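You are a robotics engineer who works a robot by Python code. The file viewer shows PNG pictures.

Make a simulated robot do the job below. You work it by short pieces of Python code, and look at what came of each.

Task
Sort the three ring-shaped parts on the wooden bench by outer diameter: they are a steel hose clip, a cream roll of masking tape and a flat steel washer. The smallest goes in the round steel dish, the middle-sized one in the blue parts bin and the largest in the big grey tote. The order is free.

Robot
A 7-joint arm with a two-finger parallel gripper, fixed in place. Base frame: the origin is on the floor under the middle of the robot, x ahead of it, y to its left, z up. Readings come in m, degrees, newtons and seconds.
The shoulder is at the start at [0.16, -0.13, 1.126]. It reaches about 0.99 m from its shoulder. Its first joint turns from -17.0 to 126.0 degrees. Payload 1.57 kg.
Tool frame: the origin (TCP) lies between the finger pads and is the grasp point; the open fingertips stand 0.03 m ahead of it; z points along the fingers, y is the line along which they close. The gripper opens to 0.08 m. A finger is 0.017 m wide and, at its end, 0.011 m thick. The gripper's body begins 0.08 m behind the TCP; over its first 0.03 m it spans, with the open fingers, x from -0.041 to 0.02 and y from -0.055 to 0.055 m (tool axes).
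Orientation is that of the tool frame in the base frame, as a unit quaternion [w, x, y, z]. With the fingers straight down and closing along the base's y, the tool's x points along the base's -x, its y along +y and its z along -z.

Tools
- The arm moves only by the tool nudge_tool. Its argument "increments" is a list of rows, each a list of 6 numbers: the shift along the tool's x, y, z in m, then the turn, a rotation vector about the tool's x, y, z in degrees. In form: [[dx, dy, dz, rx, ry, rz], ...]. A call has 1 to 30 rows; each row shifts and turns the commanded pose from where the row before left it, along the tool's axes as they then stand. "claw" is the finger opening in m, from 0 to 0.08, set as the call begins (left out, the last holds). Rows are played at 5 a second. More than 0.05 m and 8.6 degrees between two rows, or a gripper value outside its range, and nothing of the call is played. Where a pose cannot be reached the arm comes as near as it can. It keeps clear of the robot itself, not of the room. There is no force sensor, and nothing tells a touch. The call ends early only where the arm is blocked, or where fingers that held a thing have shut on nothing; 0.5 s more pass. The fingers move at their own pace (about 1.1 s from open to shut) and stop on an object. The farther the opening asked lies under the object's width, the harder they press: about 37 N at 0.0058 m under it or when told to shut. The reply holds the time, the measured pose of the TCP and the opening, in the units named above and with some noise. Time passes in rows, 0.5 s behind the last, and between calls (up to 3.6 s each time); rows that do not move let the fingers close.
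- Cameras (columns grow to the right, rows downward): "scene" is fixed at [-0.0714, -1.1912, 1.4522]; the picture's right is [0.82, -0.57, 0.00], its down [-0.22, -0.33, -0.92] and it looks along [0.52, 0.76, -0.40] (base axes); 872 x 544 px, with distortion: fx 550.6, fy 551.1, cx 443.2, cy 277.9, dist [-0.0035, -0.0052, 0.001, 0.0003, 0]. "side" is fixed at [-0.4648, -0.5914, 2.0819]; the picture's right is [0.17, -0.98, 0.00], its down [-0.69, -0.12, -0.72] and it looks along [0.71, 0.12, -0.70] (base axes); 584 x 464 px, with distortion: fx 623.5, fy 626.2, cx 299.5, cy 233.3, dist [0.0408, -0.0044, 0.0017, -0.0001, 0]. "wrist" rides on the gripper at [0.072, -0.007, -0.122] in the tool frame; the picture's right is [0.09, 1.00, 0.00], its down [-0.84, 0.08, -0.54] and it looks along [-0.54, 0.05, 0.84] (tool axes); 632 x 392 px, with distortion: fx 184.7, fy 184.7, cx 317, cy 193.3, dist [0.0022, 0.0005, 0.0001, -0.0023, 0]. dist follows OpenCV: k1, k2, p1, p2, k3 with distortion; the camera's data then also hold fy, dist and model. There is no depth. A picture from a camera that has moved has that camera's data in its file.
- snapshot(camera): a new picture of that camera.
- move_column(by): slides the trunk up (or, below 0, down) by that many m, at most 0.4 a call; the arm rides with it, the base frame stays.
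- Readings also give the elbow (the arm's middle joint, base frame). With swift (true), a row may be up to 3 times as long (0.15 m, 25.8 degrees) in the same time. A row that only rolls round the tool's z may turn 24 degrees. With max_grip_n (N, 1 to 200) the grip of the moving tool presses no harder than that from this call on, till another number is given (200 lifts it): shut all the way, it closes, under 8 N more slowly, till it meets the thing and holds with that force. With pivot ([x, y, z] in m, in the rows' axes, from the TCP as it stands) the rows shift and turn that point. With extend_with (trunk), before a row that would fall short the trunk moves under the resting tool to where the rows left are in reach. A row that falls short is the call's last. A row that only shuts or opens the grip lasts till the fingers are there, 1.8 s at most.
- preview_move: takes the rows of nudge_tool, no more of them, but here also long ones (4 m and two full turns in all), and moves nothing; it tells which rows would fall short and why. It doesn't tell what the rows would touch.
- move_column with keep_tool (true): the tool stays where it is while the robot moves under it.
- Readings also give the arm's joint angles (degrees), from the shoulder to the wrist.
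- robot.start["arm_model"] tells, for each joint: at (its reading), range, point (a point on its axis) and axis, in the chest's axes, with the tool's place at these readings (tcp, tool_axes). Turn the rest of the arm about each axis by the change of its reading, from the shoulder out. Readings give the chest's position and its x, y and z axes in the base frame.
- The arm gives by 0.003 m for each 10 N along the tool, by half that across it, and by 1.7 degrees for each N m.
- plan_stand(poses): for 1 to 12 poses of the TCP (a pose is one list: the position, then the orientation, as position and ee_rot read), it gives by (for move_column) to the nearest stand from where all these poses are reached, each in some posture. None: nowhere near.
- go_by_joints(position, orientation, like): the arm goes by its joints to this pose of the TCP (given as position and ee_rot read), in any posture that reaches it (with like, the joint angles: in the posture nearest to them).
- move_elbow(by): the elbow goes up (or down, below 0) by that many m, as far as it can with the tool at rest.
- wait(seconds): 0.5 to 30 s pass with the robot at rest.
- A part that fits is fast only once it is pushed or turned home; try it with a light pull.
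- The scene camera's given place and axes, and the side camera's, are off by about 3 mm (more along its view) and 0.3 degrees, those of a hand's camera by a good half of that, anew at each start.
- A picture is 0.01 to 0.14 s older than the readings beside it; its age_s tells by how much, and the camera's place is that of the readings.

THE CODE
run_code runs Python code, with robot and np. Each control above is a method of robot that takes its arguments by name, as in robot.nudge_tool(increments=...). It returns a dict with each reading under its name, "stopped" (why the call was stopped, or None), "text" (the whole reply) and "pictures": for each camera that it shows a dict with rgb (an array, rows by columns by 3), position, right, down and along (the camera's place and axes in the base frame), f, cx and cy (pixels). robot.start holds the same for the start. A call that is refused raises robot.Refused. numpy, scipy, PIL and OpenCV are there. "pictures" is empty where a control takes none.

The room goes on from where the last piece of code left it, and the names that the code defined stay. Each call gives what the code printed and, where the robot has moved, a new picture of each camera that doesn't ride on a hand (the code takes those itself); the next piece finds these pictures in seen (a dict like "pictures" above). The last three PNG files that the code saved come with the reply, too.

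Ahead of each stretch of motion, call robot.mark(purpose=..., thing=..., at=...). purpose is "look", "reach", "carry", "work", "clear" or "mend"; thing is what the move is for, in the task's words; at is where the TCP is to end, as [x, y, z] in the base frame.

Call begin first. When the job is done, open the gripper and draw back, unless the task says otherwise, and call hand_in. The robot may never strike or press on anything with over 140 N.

Request:
begin()

```text
The code runs in /workdir/runs/start0.
t: 0.0
position: [0.4329, -0.0221, 1.3716]
ee_rot: [0.001, 0.001, 1.0, 0.001]
finger_gap: 0.0799
joint angles: [5.2, -15.0, 19.4, 98.8, 5.0, 95.3, 14.1]
elbow: [0.0905, -0.1122, 1.5255]
trunk travel left (down, up): [-0.701, 0.089]
chest position: [0.1606, 0.0008, 1.126]
chest axes: [[1.0, -0.0002, -0.0003], [0.0002, 1.0, -0.0003], [0.0003, 0.0003, 1.0]]
at 0 s; pictures: scene, side
```

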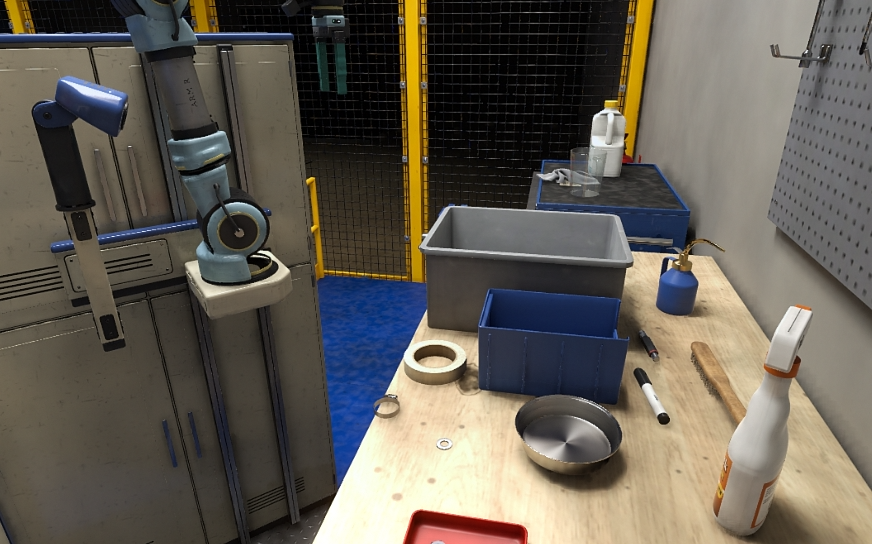

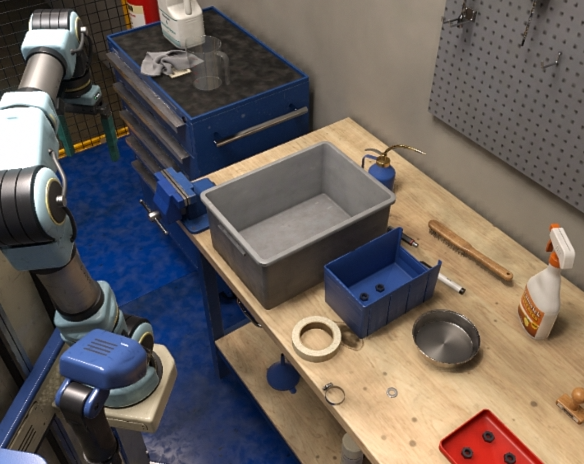

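```python
import cv2, json
from PIL import Image
s=robot.start
for k,v in s.items():
    if k!='pictures': print(k,v)
for c,p in s['pictures'].items():
    print(c,{k:v for k,v in p.items() if k!='rgb'})
def crop(p,x0,y0,x1,y1,z,name):
    im=p['rgb'] if isinstance(p,dict) else p
    im=np.asarray(im)[y0:y1,x0:x1].astype(np.uint8)
    im=cv2.resize(im,None,fx=z,fy=z,interpolation=cv2.INTER_CUBIC)
    Image.fromarray(im).save(name)
crop(s['pictures']['scene'],360,320,520,470,6,'a.png')
crop(s['pictures']['side'],280,300,420,420,7,'b.png')
w=robot.snapshot(camera='wrist')
print(w['text'])
Image.fromarray(w['pictures']['wrist']['rgb']).save('c.png')
```

```text
stopped None
text t: 0.0
position: [0.4329, -0.0221, 1.3716]
ee_rot: [0.001, 0.001, 1.0, 0.001]
finger_gap: 0.0799
joint angles: [5.2, -15.0, 19.4, 98.8, 5.0, 95.3, 14.1]
elbow: [0.0905, -0.1122, 1.5255]
trunk travel left (down, up): [-0.701, 0.089]
chest position: [0.1606, 0.0008, 1.126]
chest axes: [[1.0, -0.0002, -0.0003], [0.0002, 1.0, -0.0003], [0.0003, 0.0003, 1.0]]
t 0.0
position [0.4329, -0.0221, 1.3716]
ee_rot [0.001, 0.001, 1.0, 0.001]
finger_gap 0.0799
joint angles [5.2, -15.0, 19.4, 98.8, 5.0, 95.3, 14.1]
elbow [0.0905, -0.1122, 1.5255]
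trunk travel left (down, up) [-0.701, 0.089]
chest position [0.1606, 0.0008, 1.126]
chest axes [[1.0, -0.0002, -0.0003], [0.0002, 1.0, -0.0003], [0.0003, 0.0003, 1.0]]
arm_model {'at': [5.19, -15.03, 19.43, 98.84, 4.98, 95.34, 14.09], 'range': [[-15.0, 124.0], [-18.0, 155.0], [-147.0, 147.0], [2.0, 147.0], [-164.0, 164.0], [-115.0, 115.0], [-172.0, 172.0]], 'point': [[-0.0003, -0.1303, -0.0996], [-0.0003, -0.1303, 0.0004], [-0.0315, -0.1275, 0.1171], [-0.0678, -0.1113, 0.399], [0.0382, -0.0812, 0.4484], [0.2728, -0.0223, 0.4711], [0.2728, -0.0223, 0.4011]], 'axis': [[0.0003, 0.0003, -1.0], [0.0904, 0.9959, 0.0003], [-0.2585, 0.0232, 0.9657], [-0.2347, 0.9682, -0.086], [0.9657, 0.2424, 0.0934], [-0.2435, 0.9699, 0.0003], [0.0003, 0.0004, -1.0]], 'slides': [False, False, False, False, False, False, False], 'tcp': [0.2728, -0.0222, 0.2461], 'tool_axes': [[-1.0, 0.0, -0.0003], [0.0, 1.0, 0.0004], [0.0003, 0.0004, -1.0]]}
scene {'position': array([-0.0714, -1.1912,  1.4522]), 'right': array([ 0.8244, -0.566 ,  0.    ]), 'down': array([-0.2248, -0.3275, -0.9177]), 'along': array([ 0.5194,  0.7566, -0.3972]), 'f': 550.6, 'cx': 443.2, 'cy': 277.9, 'fy': 551.1, 'dist': array([-0.0035, -0.0052,  0.001 ,  0.0003,  0.    ]), 'model': 'radial', 'age_s': 0.104}
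wrist {'position': array([ 0.3615, -0.0278,  1.493 ]), 'right': array([-9.130e-02,  9.959e-01,  4.000e-04]), 'down': array([0.8372, 0.0765, 0.5416]), 'along': array([ 0.5393,  0.0497, -0.8406]), 'f': 184.7, 'cx': 317.0, 'cy': 193.3, 'fy': 184.7, 'dist': array([ 0.0022,  0.0005,  0.0001, -0.0023,  0.    ]), 'model': 'radial', 'age_s': 0.092}
side {'position': array([-0.4648, -0.5914,  2.0819]), 'right': array([ 0.1731, -0.9849,  0.    ]), 'down': array([-0.6868, -0.1207, -0.7167]), 'along': array([ 0.7059,  0.1241, -0.6974]), 'f': 623.5, 'cx': 299.5, 'cy': 233.3, 'fy': 626.2, 'dist': array([ 0.0408, -0.0044,  0.0017, -0.0001,  0.    ]), 'model': 'radial', 'age_s': 0.08}
taken
at 0 s; pictures: a.png, b.png, c.png
```

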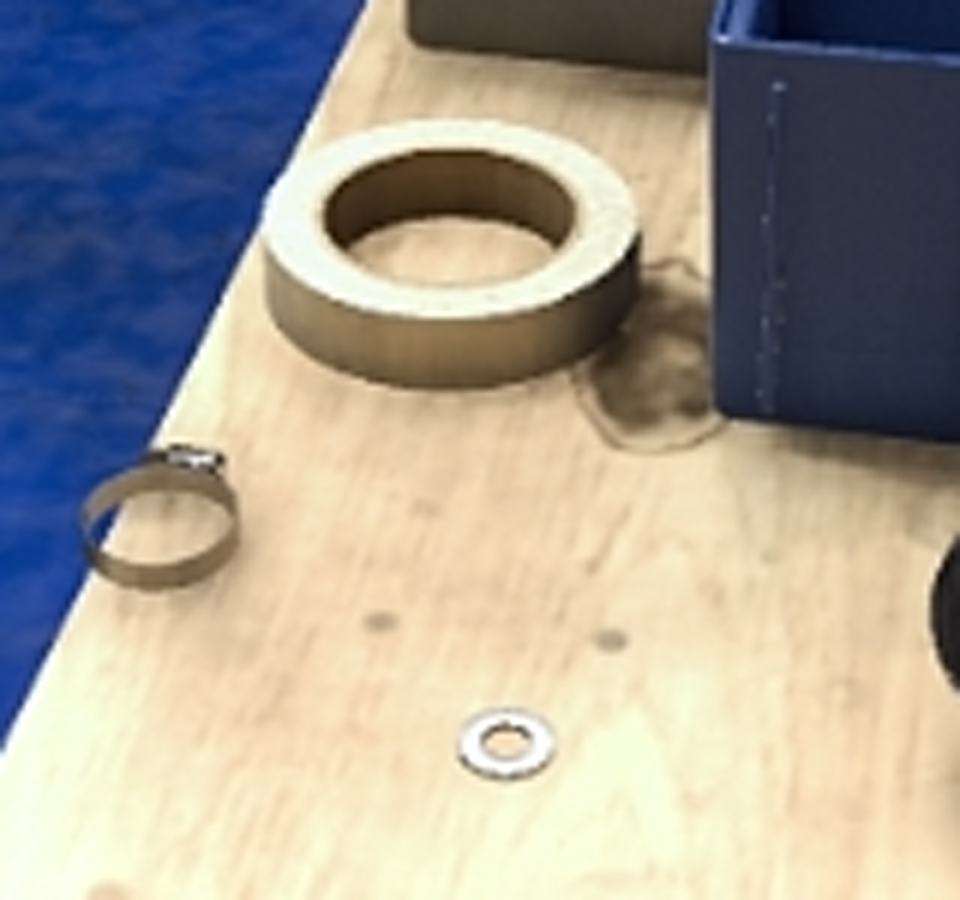

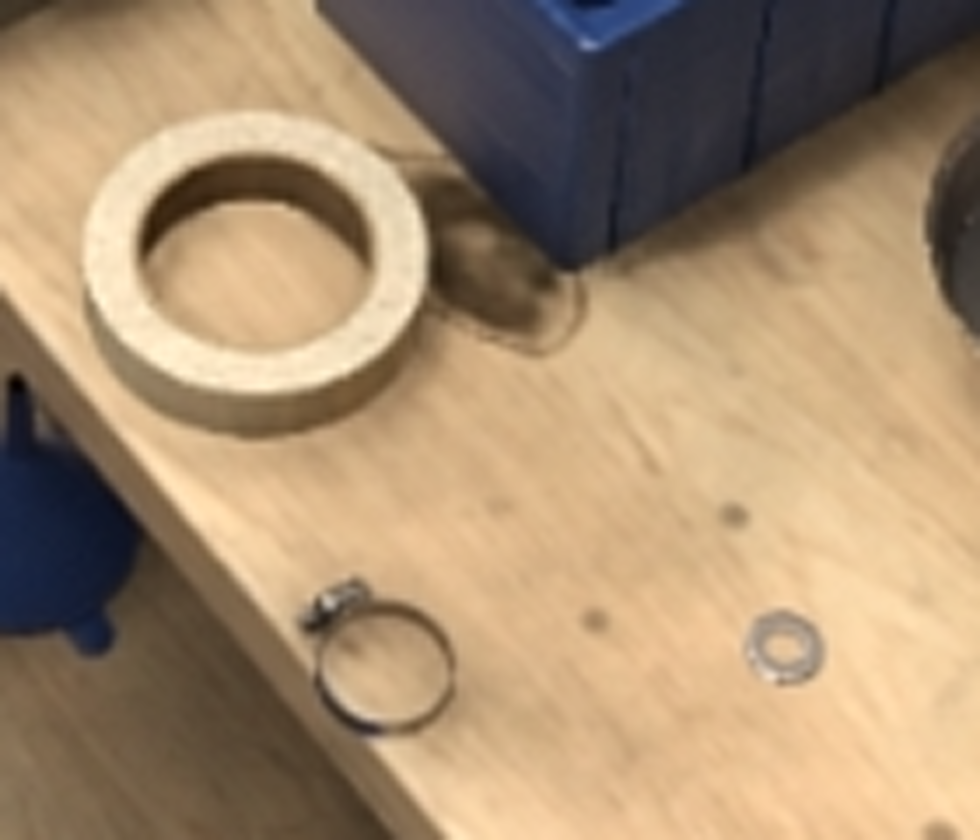

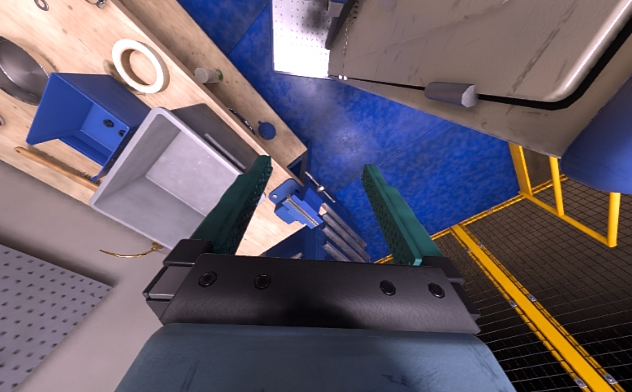

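```python
from scipy.spatial.transform import Rotation as Rot
P0=s['pictures']
def ray(p,u,v):
    K=np.array([[p['f'],0,p['cx']],[0,p.get('fy',p['f']),p['cy']],[0,0,1]])
    x,y=cv2.undistortPoints(np.array([[[u,v]]],float),K,np.array(p['dist'],float)).ravel()
    d=x*np.array(p['right'])+y*np.array(p['down'])+np.array(p['along'])
    return np.array(p['position']),d/np.linalg.norm(d)
def proj(p,X):
    X=np.atleast_2d(X)-np.array(p['position'])
    R=np.array([p['right'],p['down'],p['along']])
    K=np.array([[p['f'],0,p['cx']],[0,p.get('fy',p['f']),p['cy']],[0,0,1]])
    return cv2.projectPoints((X@R.T).reshape(-1,1,3),np.zeros(3),np.zeros(3),K,np.array(p['dist'],float))[0].reshape(-1,2)
def tri(obs):
    A=np.zeros((3,3));b=np.zeros(3);rs=[]
    for p,u,v in obs:
        o,d=ray(p,u,v);M=np.eye(3)-np.outer(d,d);A+=M;b+=M@o;rs.append((o,M))
    X=np.linalg.solve(A,b)
    return X.round(4),[round(float(np.linalg.norm(M@(X-o))),4) for o,M in rs]
def onz(p,u,v,z):
    o,d=ray(p,u,v);return (o+d*(z-o[2])/d[2])
def un(X,Y,x0,y0,z): return x0+(X+.5)/z-.5,y0+(Y+.5)/z-.5
sc,sd,wr=P0['scene'],P0['side'],P0['wrist']
for n,a,b in [('washer',(507,742),(785,647)),('tape top',(451,218),(256,252)),('clip',(161,527),(385,666)),('knot1',(380,622),(595,620)),('knot2',(610,640),(734,516)),('bin bot',(716,415),(570,270)),('bin top',(718,40),(590,46))]:
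    print(n,tri([(sc,*un(*a,360,320,6)),(sd,*un(*b,280,300,7))]))
crop(sc,400,190,660,490,4,'a.png')
crop(sd,190,130,500,380,4,'b.png')
crop(wr,0,0,280,260,4,'c.png')
```

```text
washer (array([ 0.2893, -0.6606,  0.9065]), [0.0059, 0.0059])
tape top (array([ 0.3918, -0.481 ,  0.9281]), [0.0068, 0.0068])
clip (array([ 0.2597, -0.5409,  0.9092]), [0.0059, 0.0059])
knot1 (array([ 0.2896, -0.6024,  0.9047]), [0.0059, 0.0059])
knot2 (array([ 0.334, -0.642,  0.905]), [0.0059, 0.0059])
bin bot (array([ 0.4155, -0.5819,  0.9078]), [0.0051, 0.0051])
bin top (array([ 0.4126, -0.5808,  1.0272]), [0.0058, 0.0058])
at 0 s; pictures: a.png, b.png, c.png
```

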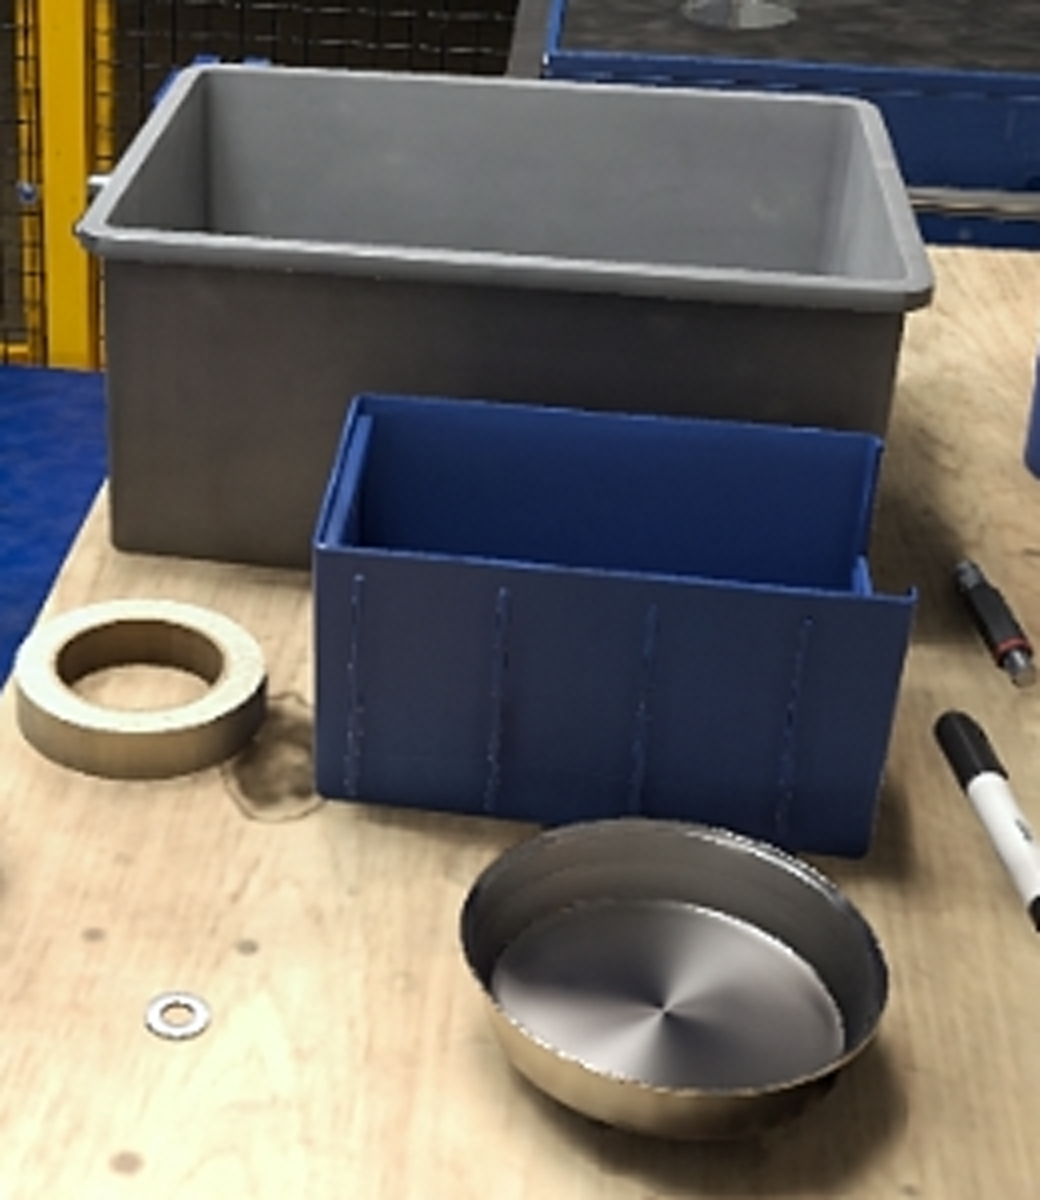

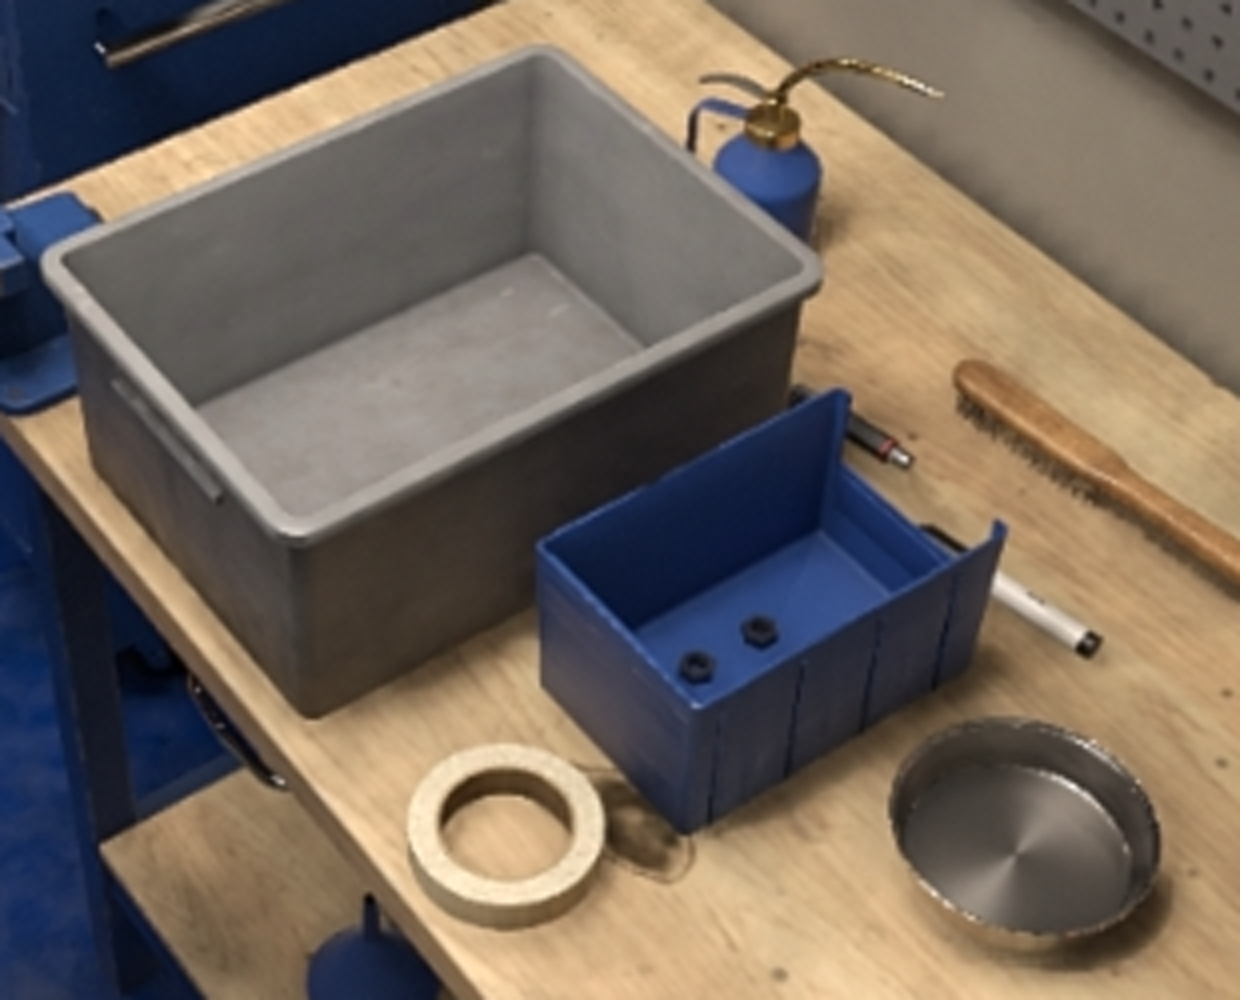

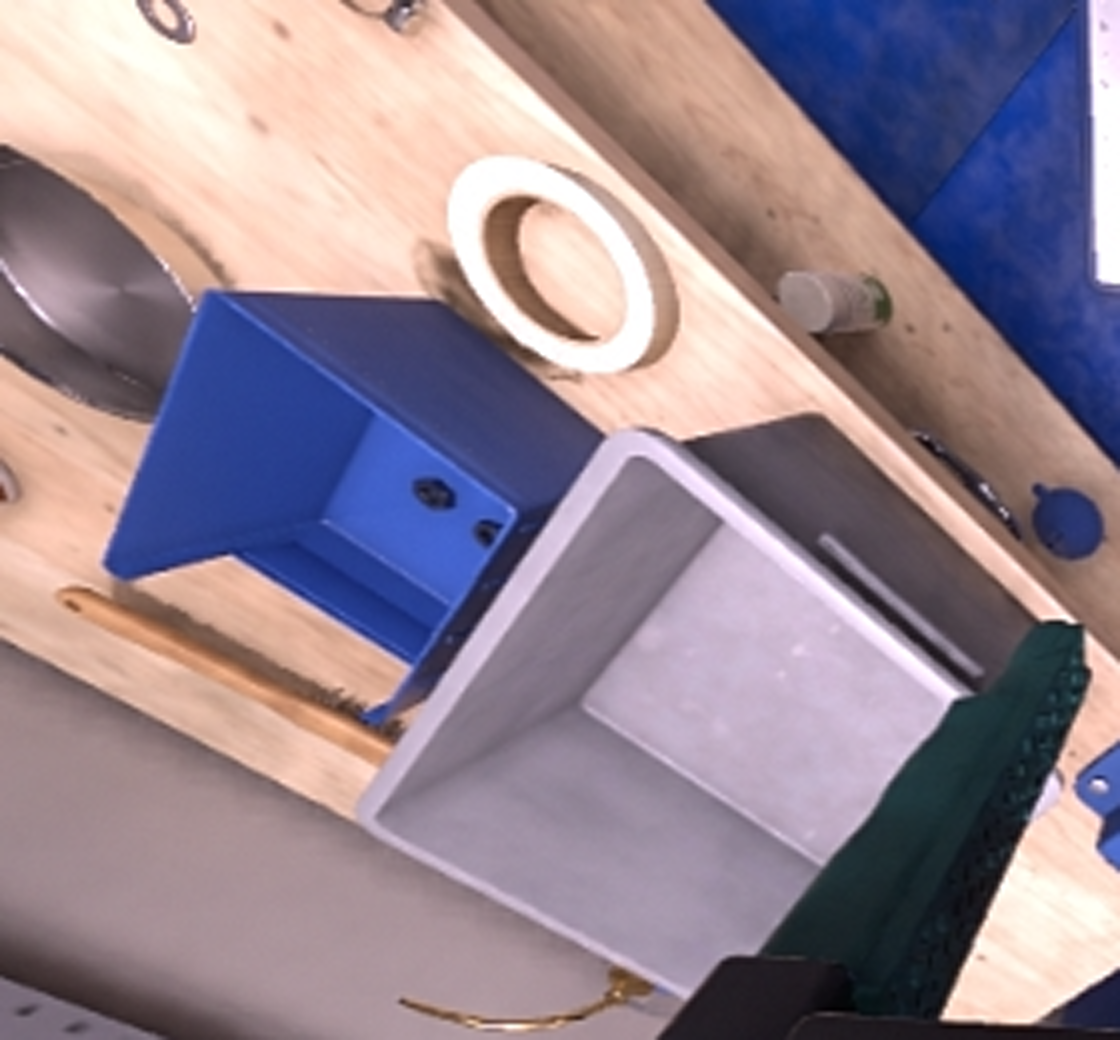

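```python
from scipy.optimize import least_squares
A=lambda X,Y:un(X,Y,400,190,4); B=lambda X,Y:un(X,Y,190,130,4); C=lambda X,Y:un(X,Y,0,0,4)
A6=lambda X,Y:un(X,Y,360,320,6); B7=lambda X,Y:un(X,Y,280,300,7)
cams={'sc':sc,'sd':sd,'w0':wr}
obs={
'washer':{'sc':A6(507,742),'sd':B7(785,647),'w0':C(165,12)},
'knot1':{'sc':A6(380,622),'sd':B7(595,620),'w0':C(281,29)},
'knot2':{'sc':A6(610,640),'sd':B7(734,516),'w0':C(260,125)},
'tape':{'sc':A6(451,215),'sd':B7(256,251),'w0':C(556,268)},
'binNL':{'sc':A(318,545),'sd':B(696,708),'w0':C(207,292)},
'binFL':{'sc':A(357,398),'sd':B(540,545),'w0':C(512,510)},
'binFR':{'sc':A(880,438),'sd':B(845,392),'w0':C(366,718)},
'binNR':{'sc':A(914,592),'sd':B(1000,522),'w0':C(108,570)},
'binbot':{'sc':A6(716,415),'sd':B7(570,270),'w0':C(442,299)},
'dish':{'sc':A(665,1012),'sd':B(1020,852),'w0':C(125,292)},
'toteNL':{'sc':A(88,228),'sd':B(292,533),'w0':C(630,438)},
'toteNR':{'sc':A(922,288),'sd':B(815,266),'w0':C(366,818)},
'toteFR':{'sc':A(866,99),'sd':B(540,49)},
'toteFL':{'sc':A(194,68),'sd':B(50,258)},
'totebot':{'sc':A(116,548),'sd':B(312,716),'w0':C(815,414)},
'nut1':{'sd':B(697,665)},
'nut2':{'sd':B(760,630)},
}
del obs['nut1'],obs['nut2']
def adj(p,d):
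    q=dict(p);R=Rot.from_rotvec(d[3:]).as_matrix()
    q['position']=np.array(p['position'])+d[:3]
    for k in('right','down','along'):q[k]=R@np.array(p[k])
    return q
names=list(obs)
X0=np.array([tri([(cams[c],*uv) for c,uv in obs[n].items()])[0] for n in names])
sig={'sc':(.003,.3),'sd':(.003,.3),'w0':(.002,.2)}
def res(x):
    r=[];cs={}
    for i,c in enumerate(cams):
        d=x[6*i:6*i+6];cs[c]=adj(cams[c],d);r+=list(d[:3]/sig[c][0])+list(d[3:]/np.radians(sig[c][1]))
    X=x[18:].reshape(-1,3)
    for n,P in zip(names,X):
        for c,uv in obs[n].items(): r+=list((proj(cs[c],P)[0]-uv)/(1.2 if 'tote' in n else .6))
    return np.array(r)
o=least_squares(res,np.r_[np.zeros(18),X0.ravel()])
print(o.cost,o.x[:18].reshape(3,6).round(4))
PT=dict(zip(names,o.x[18:].reshape(-1,3)))
for n in names:print(n,PT[n].round(4))
sc2,sd2,w02=[adj(cams[c],o.x[6*i:6*i+6]) for i,c in enumerate(cams)]
zb=PT['knot1'][2]
for n,pts,z in [('tape outer',[(84,255),(430,252),(256,111),(256,394)],PT['tape'][2]),('tape in',[(138,255),(374,252),(256,154),(256,351)],PT['tape'][2]),('washer',[(745,647),(825,647)],zb),('clip',[(314,665),(456,665),(385,600),(385,728),(310,622),(362,588)],zb+.01),('edge',[(0,285),(445,838)],zb)]:
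    q=np.array([onz(sd2,*B7(*p),z) for p in pts]);print(n,q.round(4),np.linalg.norm(q[0]-q[1]))
print('nuts',onz(sd2,*B(697,665),zb+.01),onz(sd2,*B(760,630),zb+.01))
```

```text
12.639139729223103 [[-0.001   0.0007 -0.0004 -0.002   0.0048  0.0051]
 [ 0.0002  0.      0.0009  0.0043 -0.0026 -0.0019]
 [ 0.0003 -0.0003 -0.0002 -0.001  -0.002   0.0004]]
washer [ 0.289  -0.6571  0.9043]
knot1 [ 0.2891 -0.599   0.9026]
knot2 [ 0.3343 -0.6382  0.9022]
tape [ 0.3913 -0.4766  0.9265]
binNL [ 0.412  -0.5778  1.0267]
binFL [ 0.5141 -0.4755  1.0259]
binFR [ 0.6736 -0.6422  1.0272]
binNR [ 0.5762 -0.7384  1.0279]
binbot [ 0.4167 -0.5767  0.9033]
dish [ 0.4303 -0.7649  0.9135]
toteNL [ 0.4514 -0.3453  1.0819]
toteNR [ 0.7227 -0.6169  1.0799]
toteFR [ 0.9231 -0.4173  1.0811]
toteFL [ 0.6483 -0.15    1.083 ]
totebot [ 0.4636 -0.3466  0.9053]
tape outer [[ 0.3801 -0.4218  0.9265]
 [ 0.4003 -0.5326  0.9265]
 [ 0.4478 -0.468   0.9265]
 [ 0.3365 -0.4851  0.9265]] 0.11263081624840666
tape in [[ 0.3831 -0.4391  0.9265]
 [ 0.3972 -0.5146  0.9265]
 [ 0.4301 -0.4707  0.9265]
 [ 0.3526 -0.4826  0.9265]] 0.07683701944703021
washer [[ 0.2875 -0.6448  0.9026]
 [ 0.2918 -0.669   0.9026]] 0.024518712058264995
clip [[ 0.2526 -0.516   0.9126]
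 [ 0.2599 -0.5585  0.9126]
 [ 0.2786 -0.5343  0.9126]
 [ 0.2352 -0.54    0.9126]
 [ 0.267  -0.5127  0.9126]
 [ 0.2815 -0.5268  0.9126]] 0.043108074870558906
edge [[ 0.381  -0.3931  0.9026]
 [ 0.2082 -0.5618  0.9026]] 0.24150236278766585
nuts [ 0.53804056 -0.57226839  0.91261968] [ 0.57267982 -0.6079104   0.91261968]
at 0 s; pictures: none, as the robot has not moved
```

```python
from scipy.spatial.transform import Slerp
from scipy.interpolate import BSpline
e1=np.array([1,-1,0])/2**.5; e2=np.array([1,1,0])/2**.5; ez=np.array([0,0,1.])
def Rq(q): return Rot.from_quat([q[1],q[2],q[3],q[0]])
def qR(R): x,y,z,w=R.as_quat(); return [w,x,y,z]
def Ryaw(d): return Rot.from_euler('z',d,degrees=True)*Rot.from_matrix(np.diag([-1.,1,-1]))
cur={'p':np.array(s['position']),'R':Rq(s['ee_rot'])}
def at(xy,z): return np.array([xy[0],xy[1],z])
def plan(ctrl,R1=None,vmax=.045,acc=.014,rs=(0,1),dec=None):
    dec=dec or acc
    c=np.array([cur['p']]+list(ctrl));n=len(c);k=min(2,n-1)
    t=np.r_[np.zeros(k),np.linspace(0,1,n-k+1),np.ones(k)]
    pts=BSpline(t,c,k)(np.linspace(0,1,2000))
    L=np.r_[0,np.cumsum(np.linalg.norm(np.diff(pts,axis=0),axis=1))]
    R0=cur['R'];R1=R0 if R1 is None else R1
    sm=(L[1:]+L[:-1])/2
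    v=np.minimum(vmax,np.minimum(np.sqrt(2*acc*sm),np.sqrt(2*dec*(L[-1]-sm))))
    T=np.r_[0,np.cumsum(np.diff(L)/np.maximum(v,1e-6))]
    N=max(1,int(np.ceil(T[-1])))
    while True:
        ss=np.interp(np.linspace(0,T[-1],N+1),T,L)
        P=np.array([np.interp(ss,L,pts[:,i]) for i in range(3)]).T
        f=np.clip((ss/L[-1]-rs[0])/(rs[1]-rs[0]),0,1);f=f*f*(3-2*f)
        Rs=Slerp([0,1],Rot.concatenate([R0,R1]))(f)
        rows=[list(Rs[i].inv().apply(P[i+1]-P[i]))+list((Rs[i].inv()*Rs[i+1]).as_rotvec(degrees=True)) for i in range(N)]
        if max(np.linalg.norm(r[3:]) for r in rows)<8.3:break
        N+=1
    return {'rows':[[float(x) for x in r] for r in rows],'P':P,'R':R1}
def go(pl,extra=0,**kw):
    global last
    last=robot.nudge_tool(increments=pl['rows']+[[0]*6]*extra,**kw)
    cur['p']=pl['P'][-1].copy();cur['R']=pl['R']
    print(last['text']);print('stopped',last['stopped'],'err',(np.array(last['position'])-cur['p']).round(4),(Rq(last['ee_rot'])*cur['R'].inv()).as_rotvec(degrees=True).round(2))
    return last
tc=PT['tape']; g=tc-0.047*e2
pl=plan([at(g,1.27),at(g,1.02)],Ryaw(-45),rs=(0,.8))
print(len(pl['rows']),pl['P'].round(3))
print(robot.preview_move(increments=pl['rows'])['text'])
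tote=np.mean([PT[k] for k in('toteNL','toteNR','toteFR','toteFL')],0);binc=np.mean([PT[k] for k in('binNL','binNR','binFR','binFL')],0)
print(tote,binc)
print(robot.plan_stand(poses=[[float(x) for x in list(p)+qR(Ryaw(y))] for p,y in [(at(g,.935),-45),(at(tote,.94),-45),(at(tote,1.16),-45),(np.array([.2565,-.537,.933]),-125),(at(binc,.94),-125),(at(PT['washer'],.932),-90),(at(PT['dish'],.94),-80),(at(PT['dish'],1.1),-80)]])['text'])
for uv in [(433,492),(487,533)]:
    q=onz(w02,*C(*uv),.912);print(q,(q-binc)@e1,(q-binc)@e2)
```

```text
18 [[ 0.433 -0.022  1.372]
 [ 0.432 -0.03   1.37 ]
 [ 0.429 -0.05   1.366]
 [ 0.423 -0.084  1.358]
 [ 0.417 -0.125  1.347]
 [ 0.411 -0.167  1.335]
 [ 0.404 -0.209  1.321]
 [ 0.398 -0.25   1.306]
 [ 0.392 -0.29   1.289]
 [ 0.386 -0.329  1.27 ]
 [ 0.38  -0.366  1.247]
 [ 0.375 -0.402  1.222]
 [ 0.37  -0.435  1.193]
 [ 0.365 -0.463  1.16 ]
 [ 0.362 -0.486  1.123]
 [ 0.359 -0.502  1.082]
 [ 0.358 -0.508  1.048]
 [ 0.358 -0.51   1.028]
 [ 0.358 -0.51   1.02 ]]
would fall short: row 4, 5, 6 (row 4: joint 2 at its end (1 is at the shoulder); short by 0.041 m and 3.0 degrees; another posture of the arm reaches the last pose; with extend_with the robot looks for a place from which the rows are in reach)
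[ 0.68637749 -0.38239102  1.0814861 ] [ 0.54397724 -0.60847298  1.02695762]
by: 0.0
[ 0.54329802 -0.63651455  0.912     ] 0.019348106462363898 -0.02030866774031799
[ 0.57103781 -0.61143213  0.912     ] 0.021227144807129512 0.017042272112109604
at 0 s; pictures: scene, side
```

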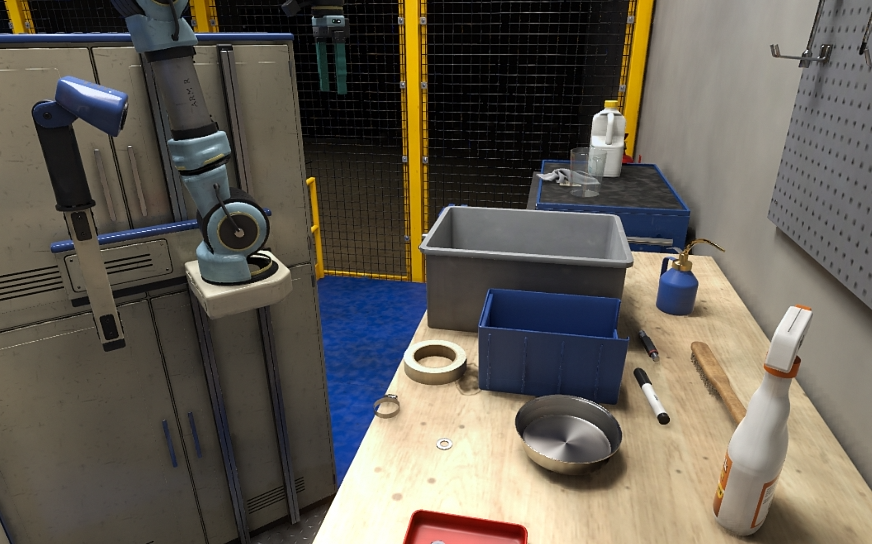

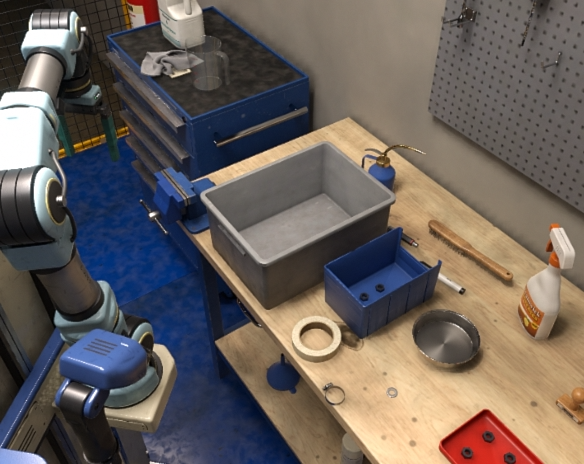

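```python
for cx in (.46,.48):
    pl=plan([np.array([cx,-.2,1.30]),at(g,1.17),at(g,1.02)],Ryaw(-45),rs=(0,.8))
    t=robot.preview_move(increments=pl['rows'])['text'];print(cx,len(pl['rows']),t)
print(pl['P'].round(3))
```

```text
0.46 18 every row is in reach
0.48 18 every row is in reach
[[ 0.433 -0.022  1.372]
 [ 0.435 -0.029  1.369]
 [ 0.439 -0.048  1.361]
 [ 0.445 -0.08   1.348]
 [ 0.451 -0.12   1.332]
 [ 0.453 -0.161  1.315]
 [ 0.453 -0.202  1.298]
 [ 0.449 -0.243  1.282]
 [ 0.441 -0.283  1.265]
 [ 0.43  -0.323  1.248]
 [ 0.416 -0.361  1.232]
 [ 0.402 -0.398  1.213]
 [ 0.388 -0.433  1.189]
 [ 0.376 -0.463  1.159]
 [ 0.367 -0.487  1.123]
 [ 0.361 -0.502  1.083]
 [ 0.359 -0.508  1.049]
 [ 0.358 -0.51   1.028]
 [ 0.358 -0.51   1.02 ]]
at 0 s; pictures: scene, side
```

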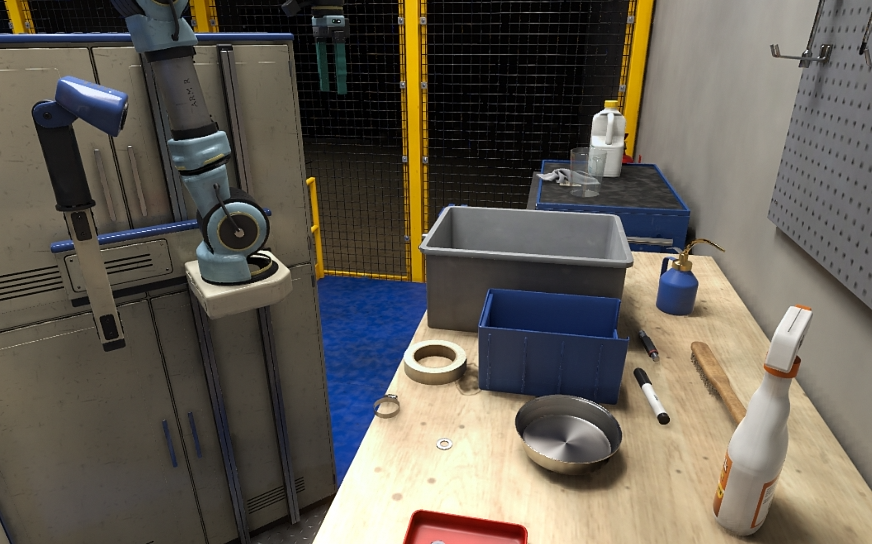

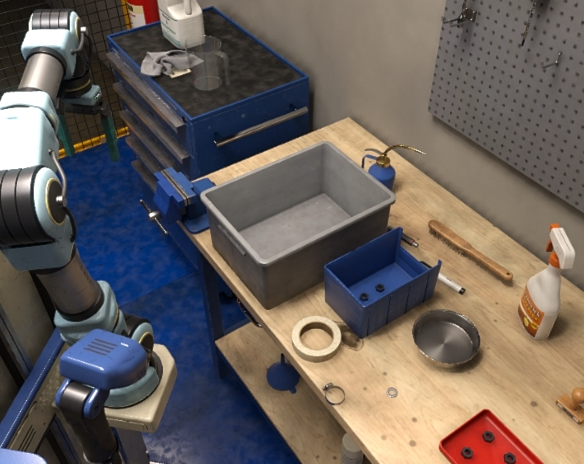

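```python
pl=plan([np.array([.465,-.2,1.30]),at(g,1.17),at(g,1.01)],Ryaw(-45),rs=(0,.8))
robot.mark(purpose='reach',thing='roll of masking tape',at=[float(g[0]),float(g[1]),.937])
go(pl,claw=.05)
def snap(name=None,z=2):
    p=robot.snapshot(camera='wrist')['pictures']['wrist']
    if name: crop(p,0,0,632,392,z,name)
    return p
w1=snap('c.png')
```

```text
t: 4.8
position: [0.3584, -0.51, 1.0103]
ee_rot: [0.0, 0.381, 0.925, -0.001]
finger_gap: 0.0499
joint angles: [44.4, 21.2, -21.5, 121.3, 11.9, 39.4, -29.0]
elbow: [0.2798, -0.2663, 1.4883]
joints allow a turn about the tool's z of: [250.0, -210.0]
trunk travel left (down, up): [-0.701, 0.089]
chest position: [0.1605, -0.0016, 1.1258]
chest axes: [[1.0, 0.0, -0.0003], [0.0, 1.0, 0.0002], [0.0003, -0.0002, 1.0]]
stopped None err [ 0.0004 -0.0002  0.0003] [-0.11  0.04  0.23]
at 5 s; pictures: scene, side, c.png
```

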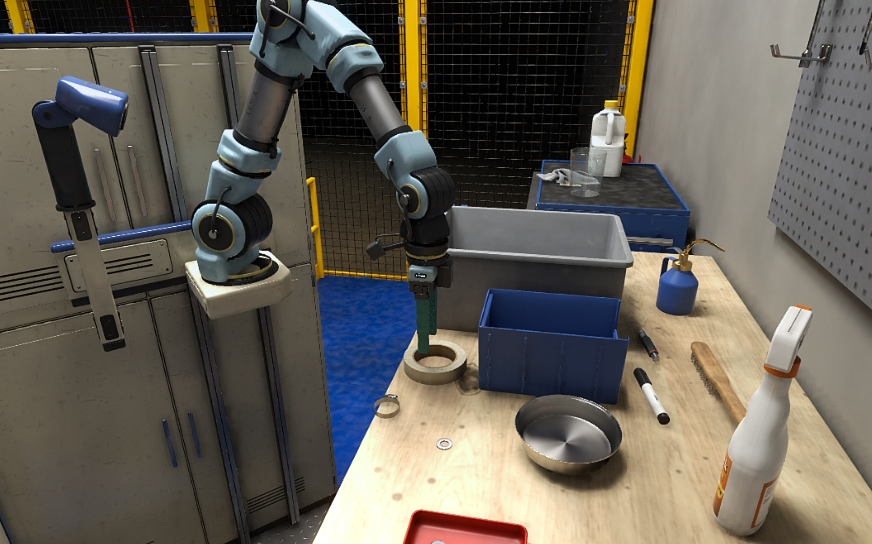

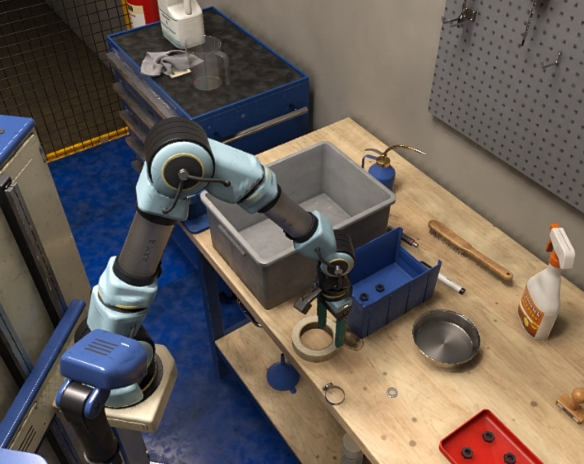

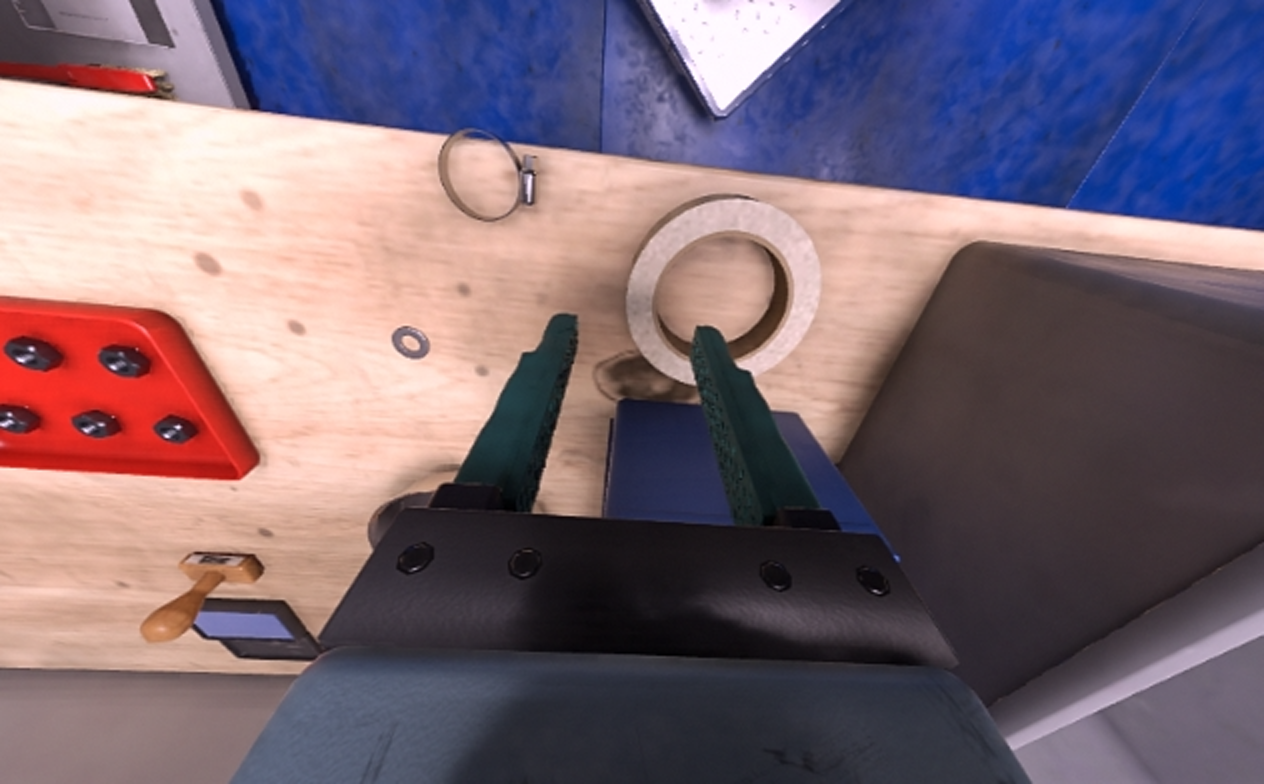

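```python
D=lambda X,Y:un(X,Y,0,0,2)
for n,uv,z in [('washer',(411,342.5),.904),('knot1',(464,290),.902),('knot2',(482,371),.902)]:
    print(n,onz(w1,*D(*uv),z).round(4),PT[n].round(4),tri([(w1,*D(*uv)),(sc2,*obs[n]['sc']),(sd2,*obs[n]['sd']),(w02,*obs[n]['w0'])]))
def circ(c,r,z,n=48):
    a=np.linspace(0,2*np.pi,n,endpoint=False);return np.c_[c[0]+r*np.cos(a),c[1]+r*np.sin(a),np.full(n,z)]
def over(p,sets,x0,y0,x1,y1,z,name):
    im=cv2.resize(np.asarray(p['rgb'])[y0:y1,x0:x1].astype(np.uint8),None,fx=z,fy=z,interpolation=cv2.INTER_CUBIC)
    for S,col in zip(sets,[(255,0,0),(0,255,0),(0,0,255),(255,255,0),(255,0,255),(0,255,255)]*3):
        for u,v in proj(p,S): cv2.circle(im,(int(round((u-x0+.5)*z-.5)),int(round((v-y0+.5)*z-.5))),2,col,-1)
    Image.fromarray(im).save(name)
def tips(r):
    gp=r['finger_gap']/2
    return np.array(r['position'])+Rq(r['ee_rot']).apply([[x,sg*y,.03] for x in(-.0085,.0085) for sg in(-1,1) for y in(gp,gp+.011)])
over(w1,[circ(tc,.056,.9265),circ(tc,.038,.9265),circ(tc,.038,.902),tips(last)],180,50,430,210,5,'a.png')
crop(w1,210,55,280,120,14,'b.png')
q=dict(sc2);q['rgb']=seen['scene']['rgb'];over(q,[tips(last)],350,200,500,400,5,'c.png')
```

```text
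washer [ 0.2906 -0.6512  0.904 ] [ 0.289  -0.6571  0.9043] (array([ 0.2898, -0.6559,  0.9026]), [0.0029, 0.0007, 0.001, 0.0022])
knot1 [ 0.291  -0.5946  0.902 ] [ 0.2891 -0.599   0.9026] (array([ 0.29  , -0.5978,  0.9014]), [0.0026, 0.0001, 0.0009, 0.002])
knot2 [ 0.3355 -0.6337  0.902 ] [ 0.3343 -0.6382  0.9022] (array([ 0.3351, -0.6373,  0.901 ]), [0.0024, 0.0003, 0.001, 0.0018])
at 5 s; pictures: a.png, b.png, c.png
```

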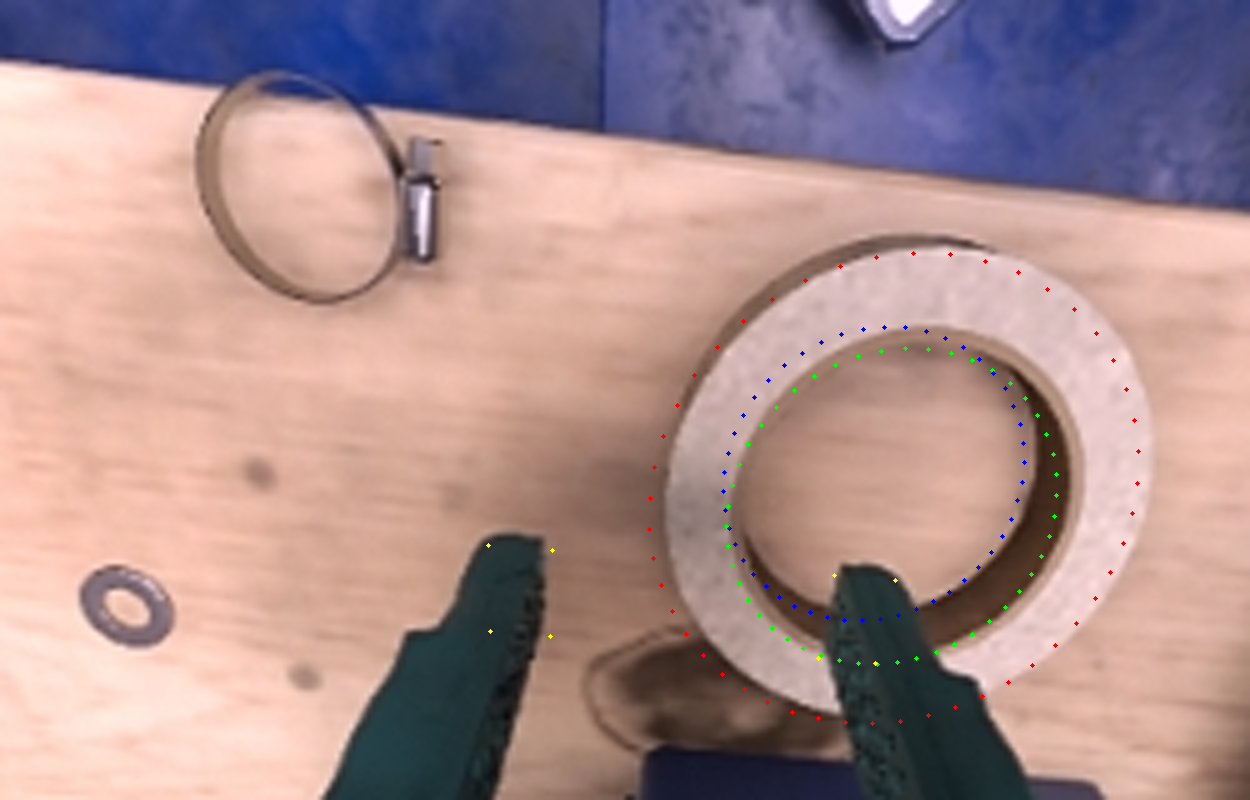

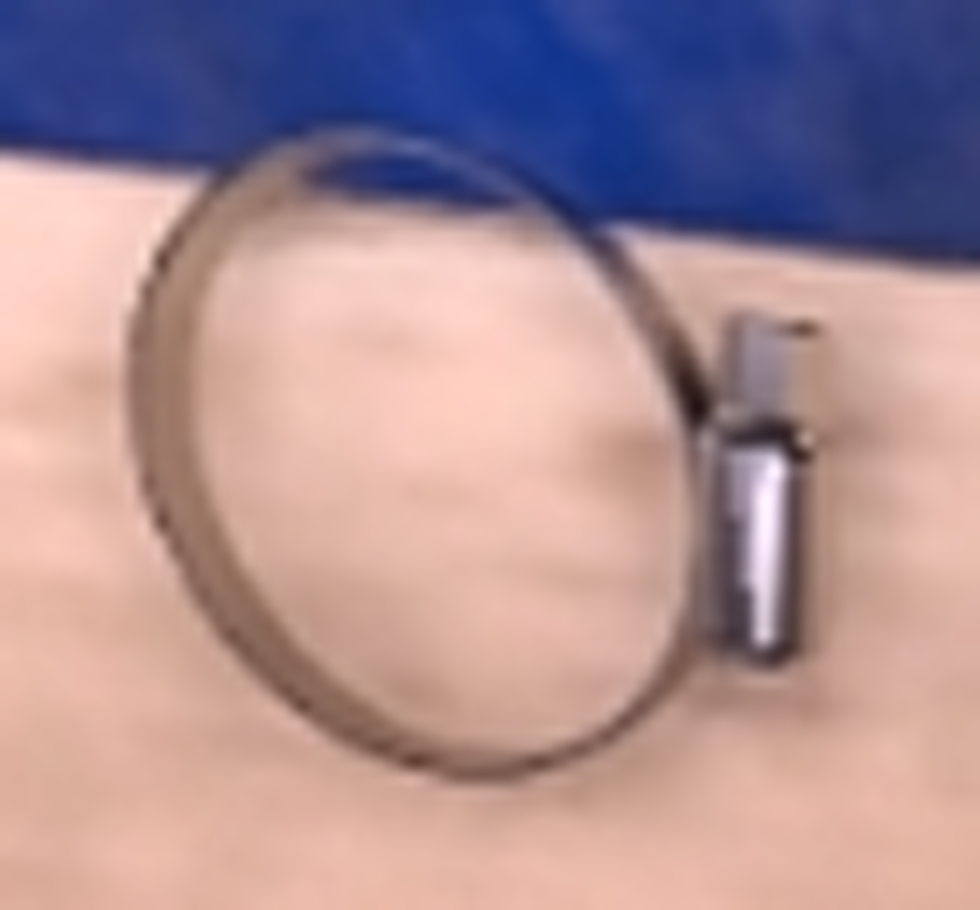

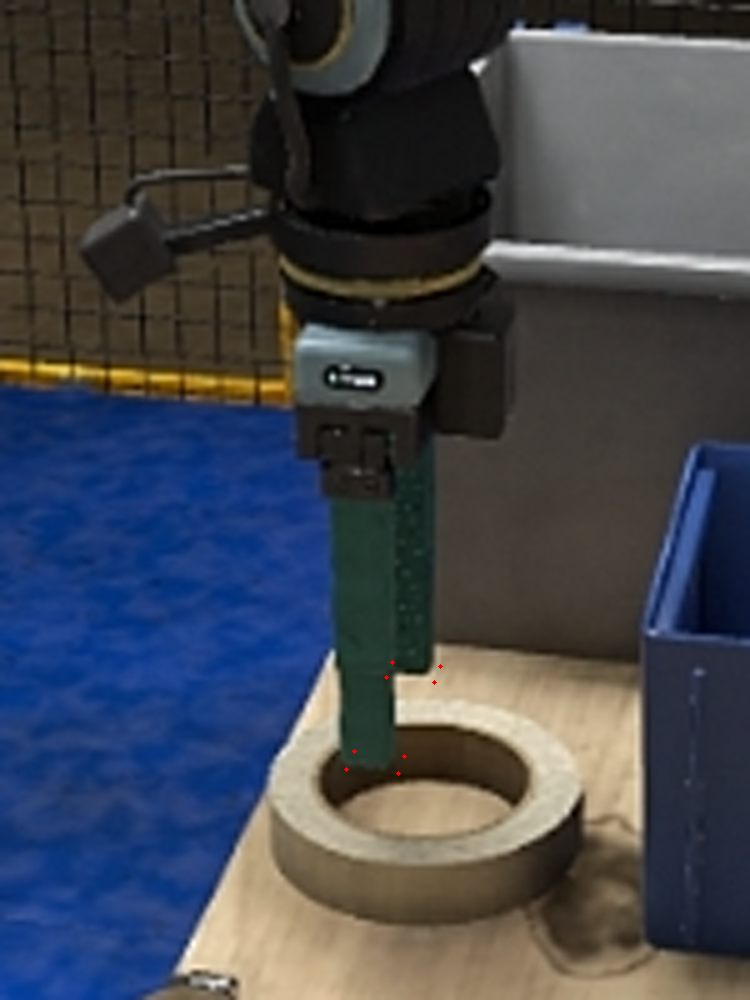

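```python
r1=last
g=g+.0035*e2-.0005*e1
robot.mark(purpose='reach',thing='roll of masking tape',at=[float(g[0]),float(g[1]),.935])
go(plan([at(g,.98),at(g,.935)],acc=.012,dec=.008))
def grip(claw,**kw):
    global last
    last=robot.nudge_tool(increments=[[0]*6],claw=claw,**kw);print(last['t'],last['position'],'gap',last['finger_gap'],last['stopped'])
grip(0,max_grip_n=30)
w2=snap('c.png');r2=last
```

```text
t: 6.2
position: [0.3599, -0.5094, 0.9538]
ee_rot: [0.008, 0.38, 0.925, 0.011]
finger_gap: 0.0499
joint angles: [49.5, 27.9, -16.2, 122.9, 17.5, 31.6, -34.3]
elbow: [0.2974, -0.3054, 1.4641]
joints allow a turn about the tool's z of: [250.0, -210.0]
trunk travel left (down, up): [-0.701, 0.089]
chest position: [0.1592, 0.0012, 1.1277]
chest axes: [[1.0, 0.0, 0.0006], [0.0, 1.0, -0.0008], [-0.0006, 0.0008, 1.0]]
stopped None err [-0.0002 -0.0024  0.0188] [ 0.81 -1.33  0.33]
8.2 [0.3621, -0.5081, 0.9554] gap 0.0 None
at 8 s; pictures: scene, side, c.png
```

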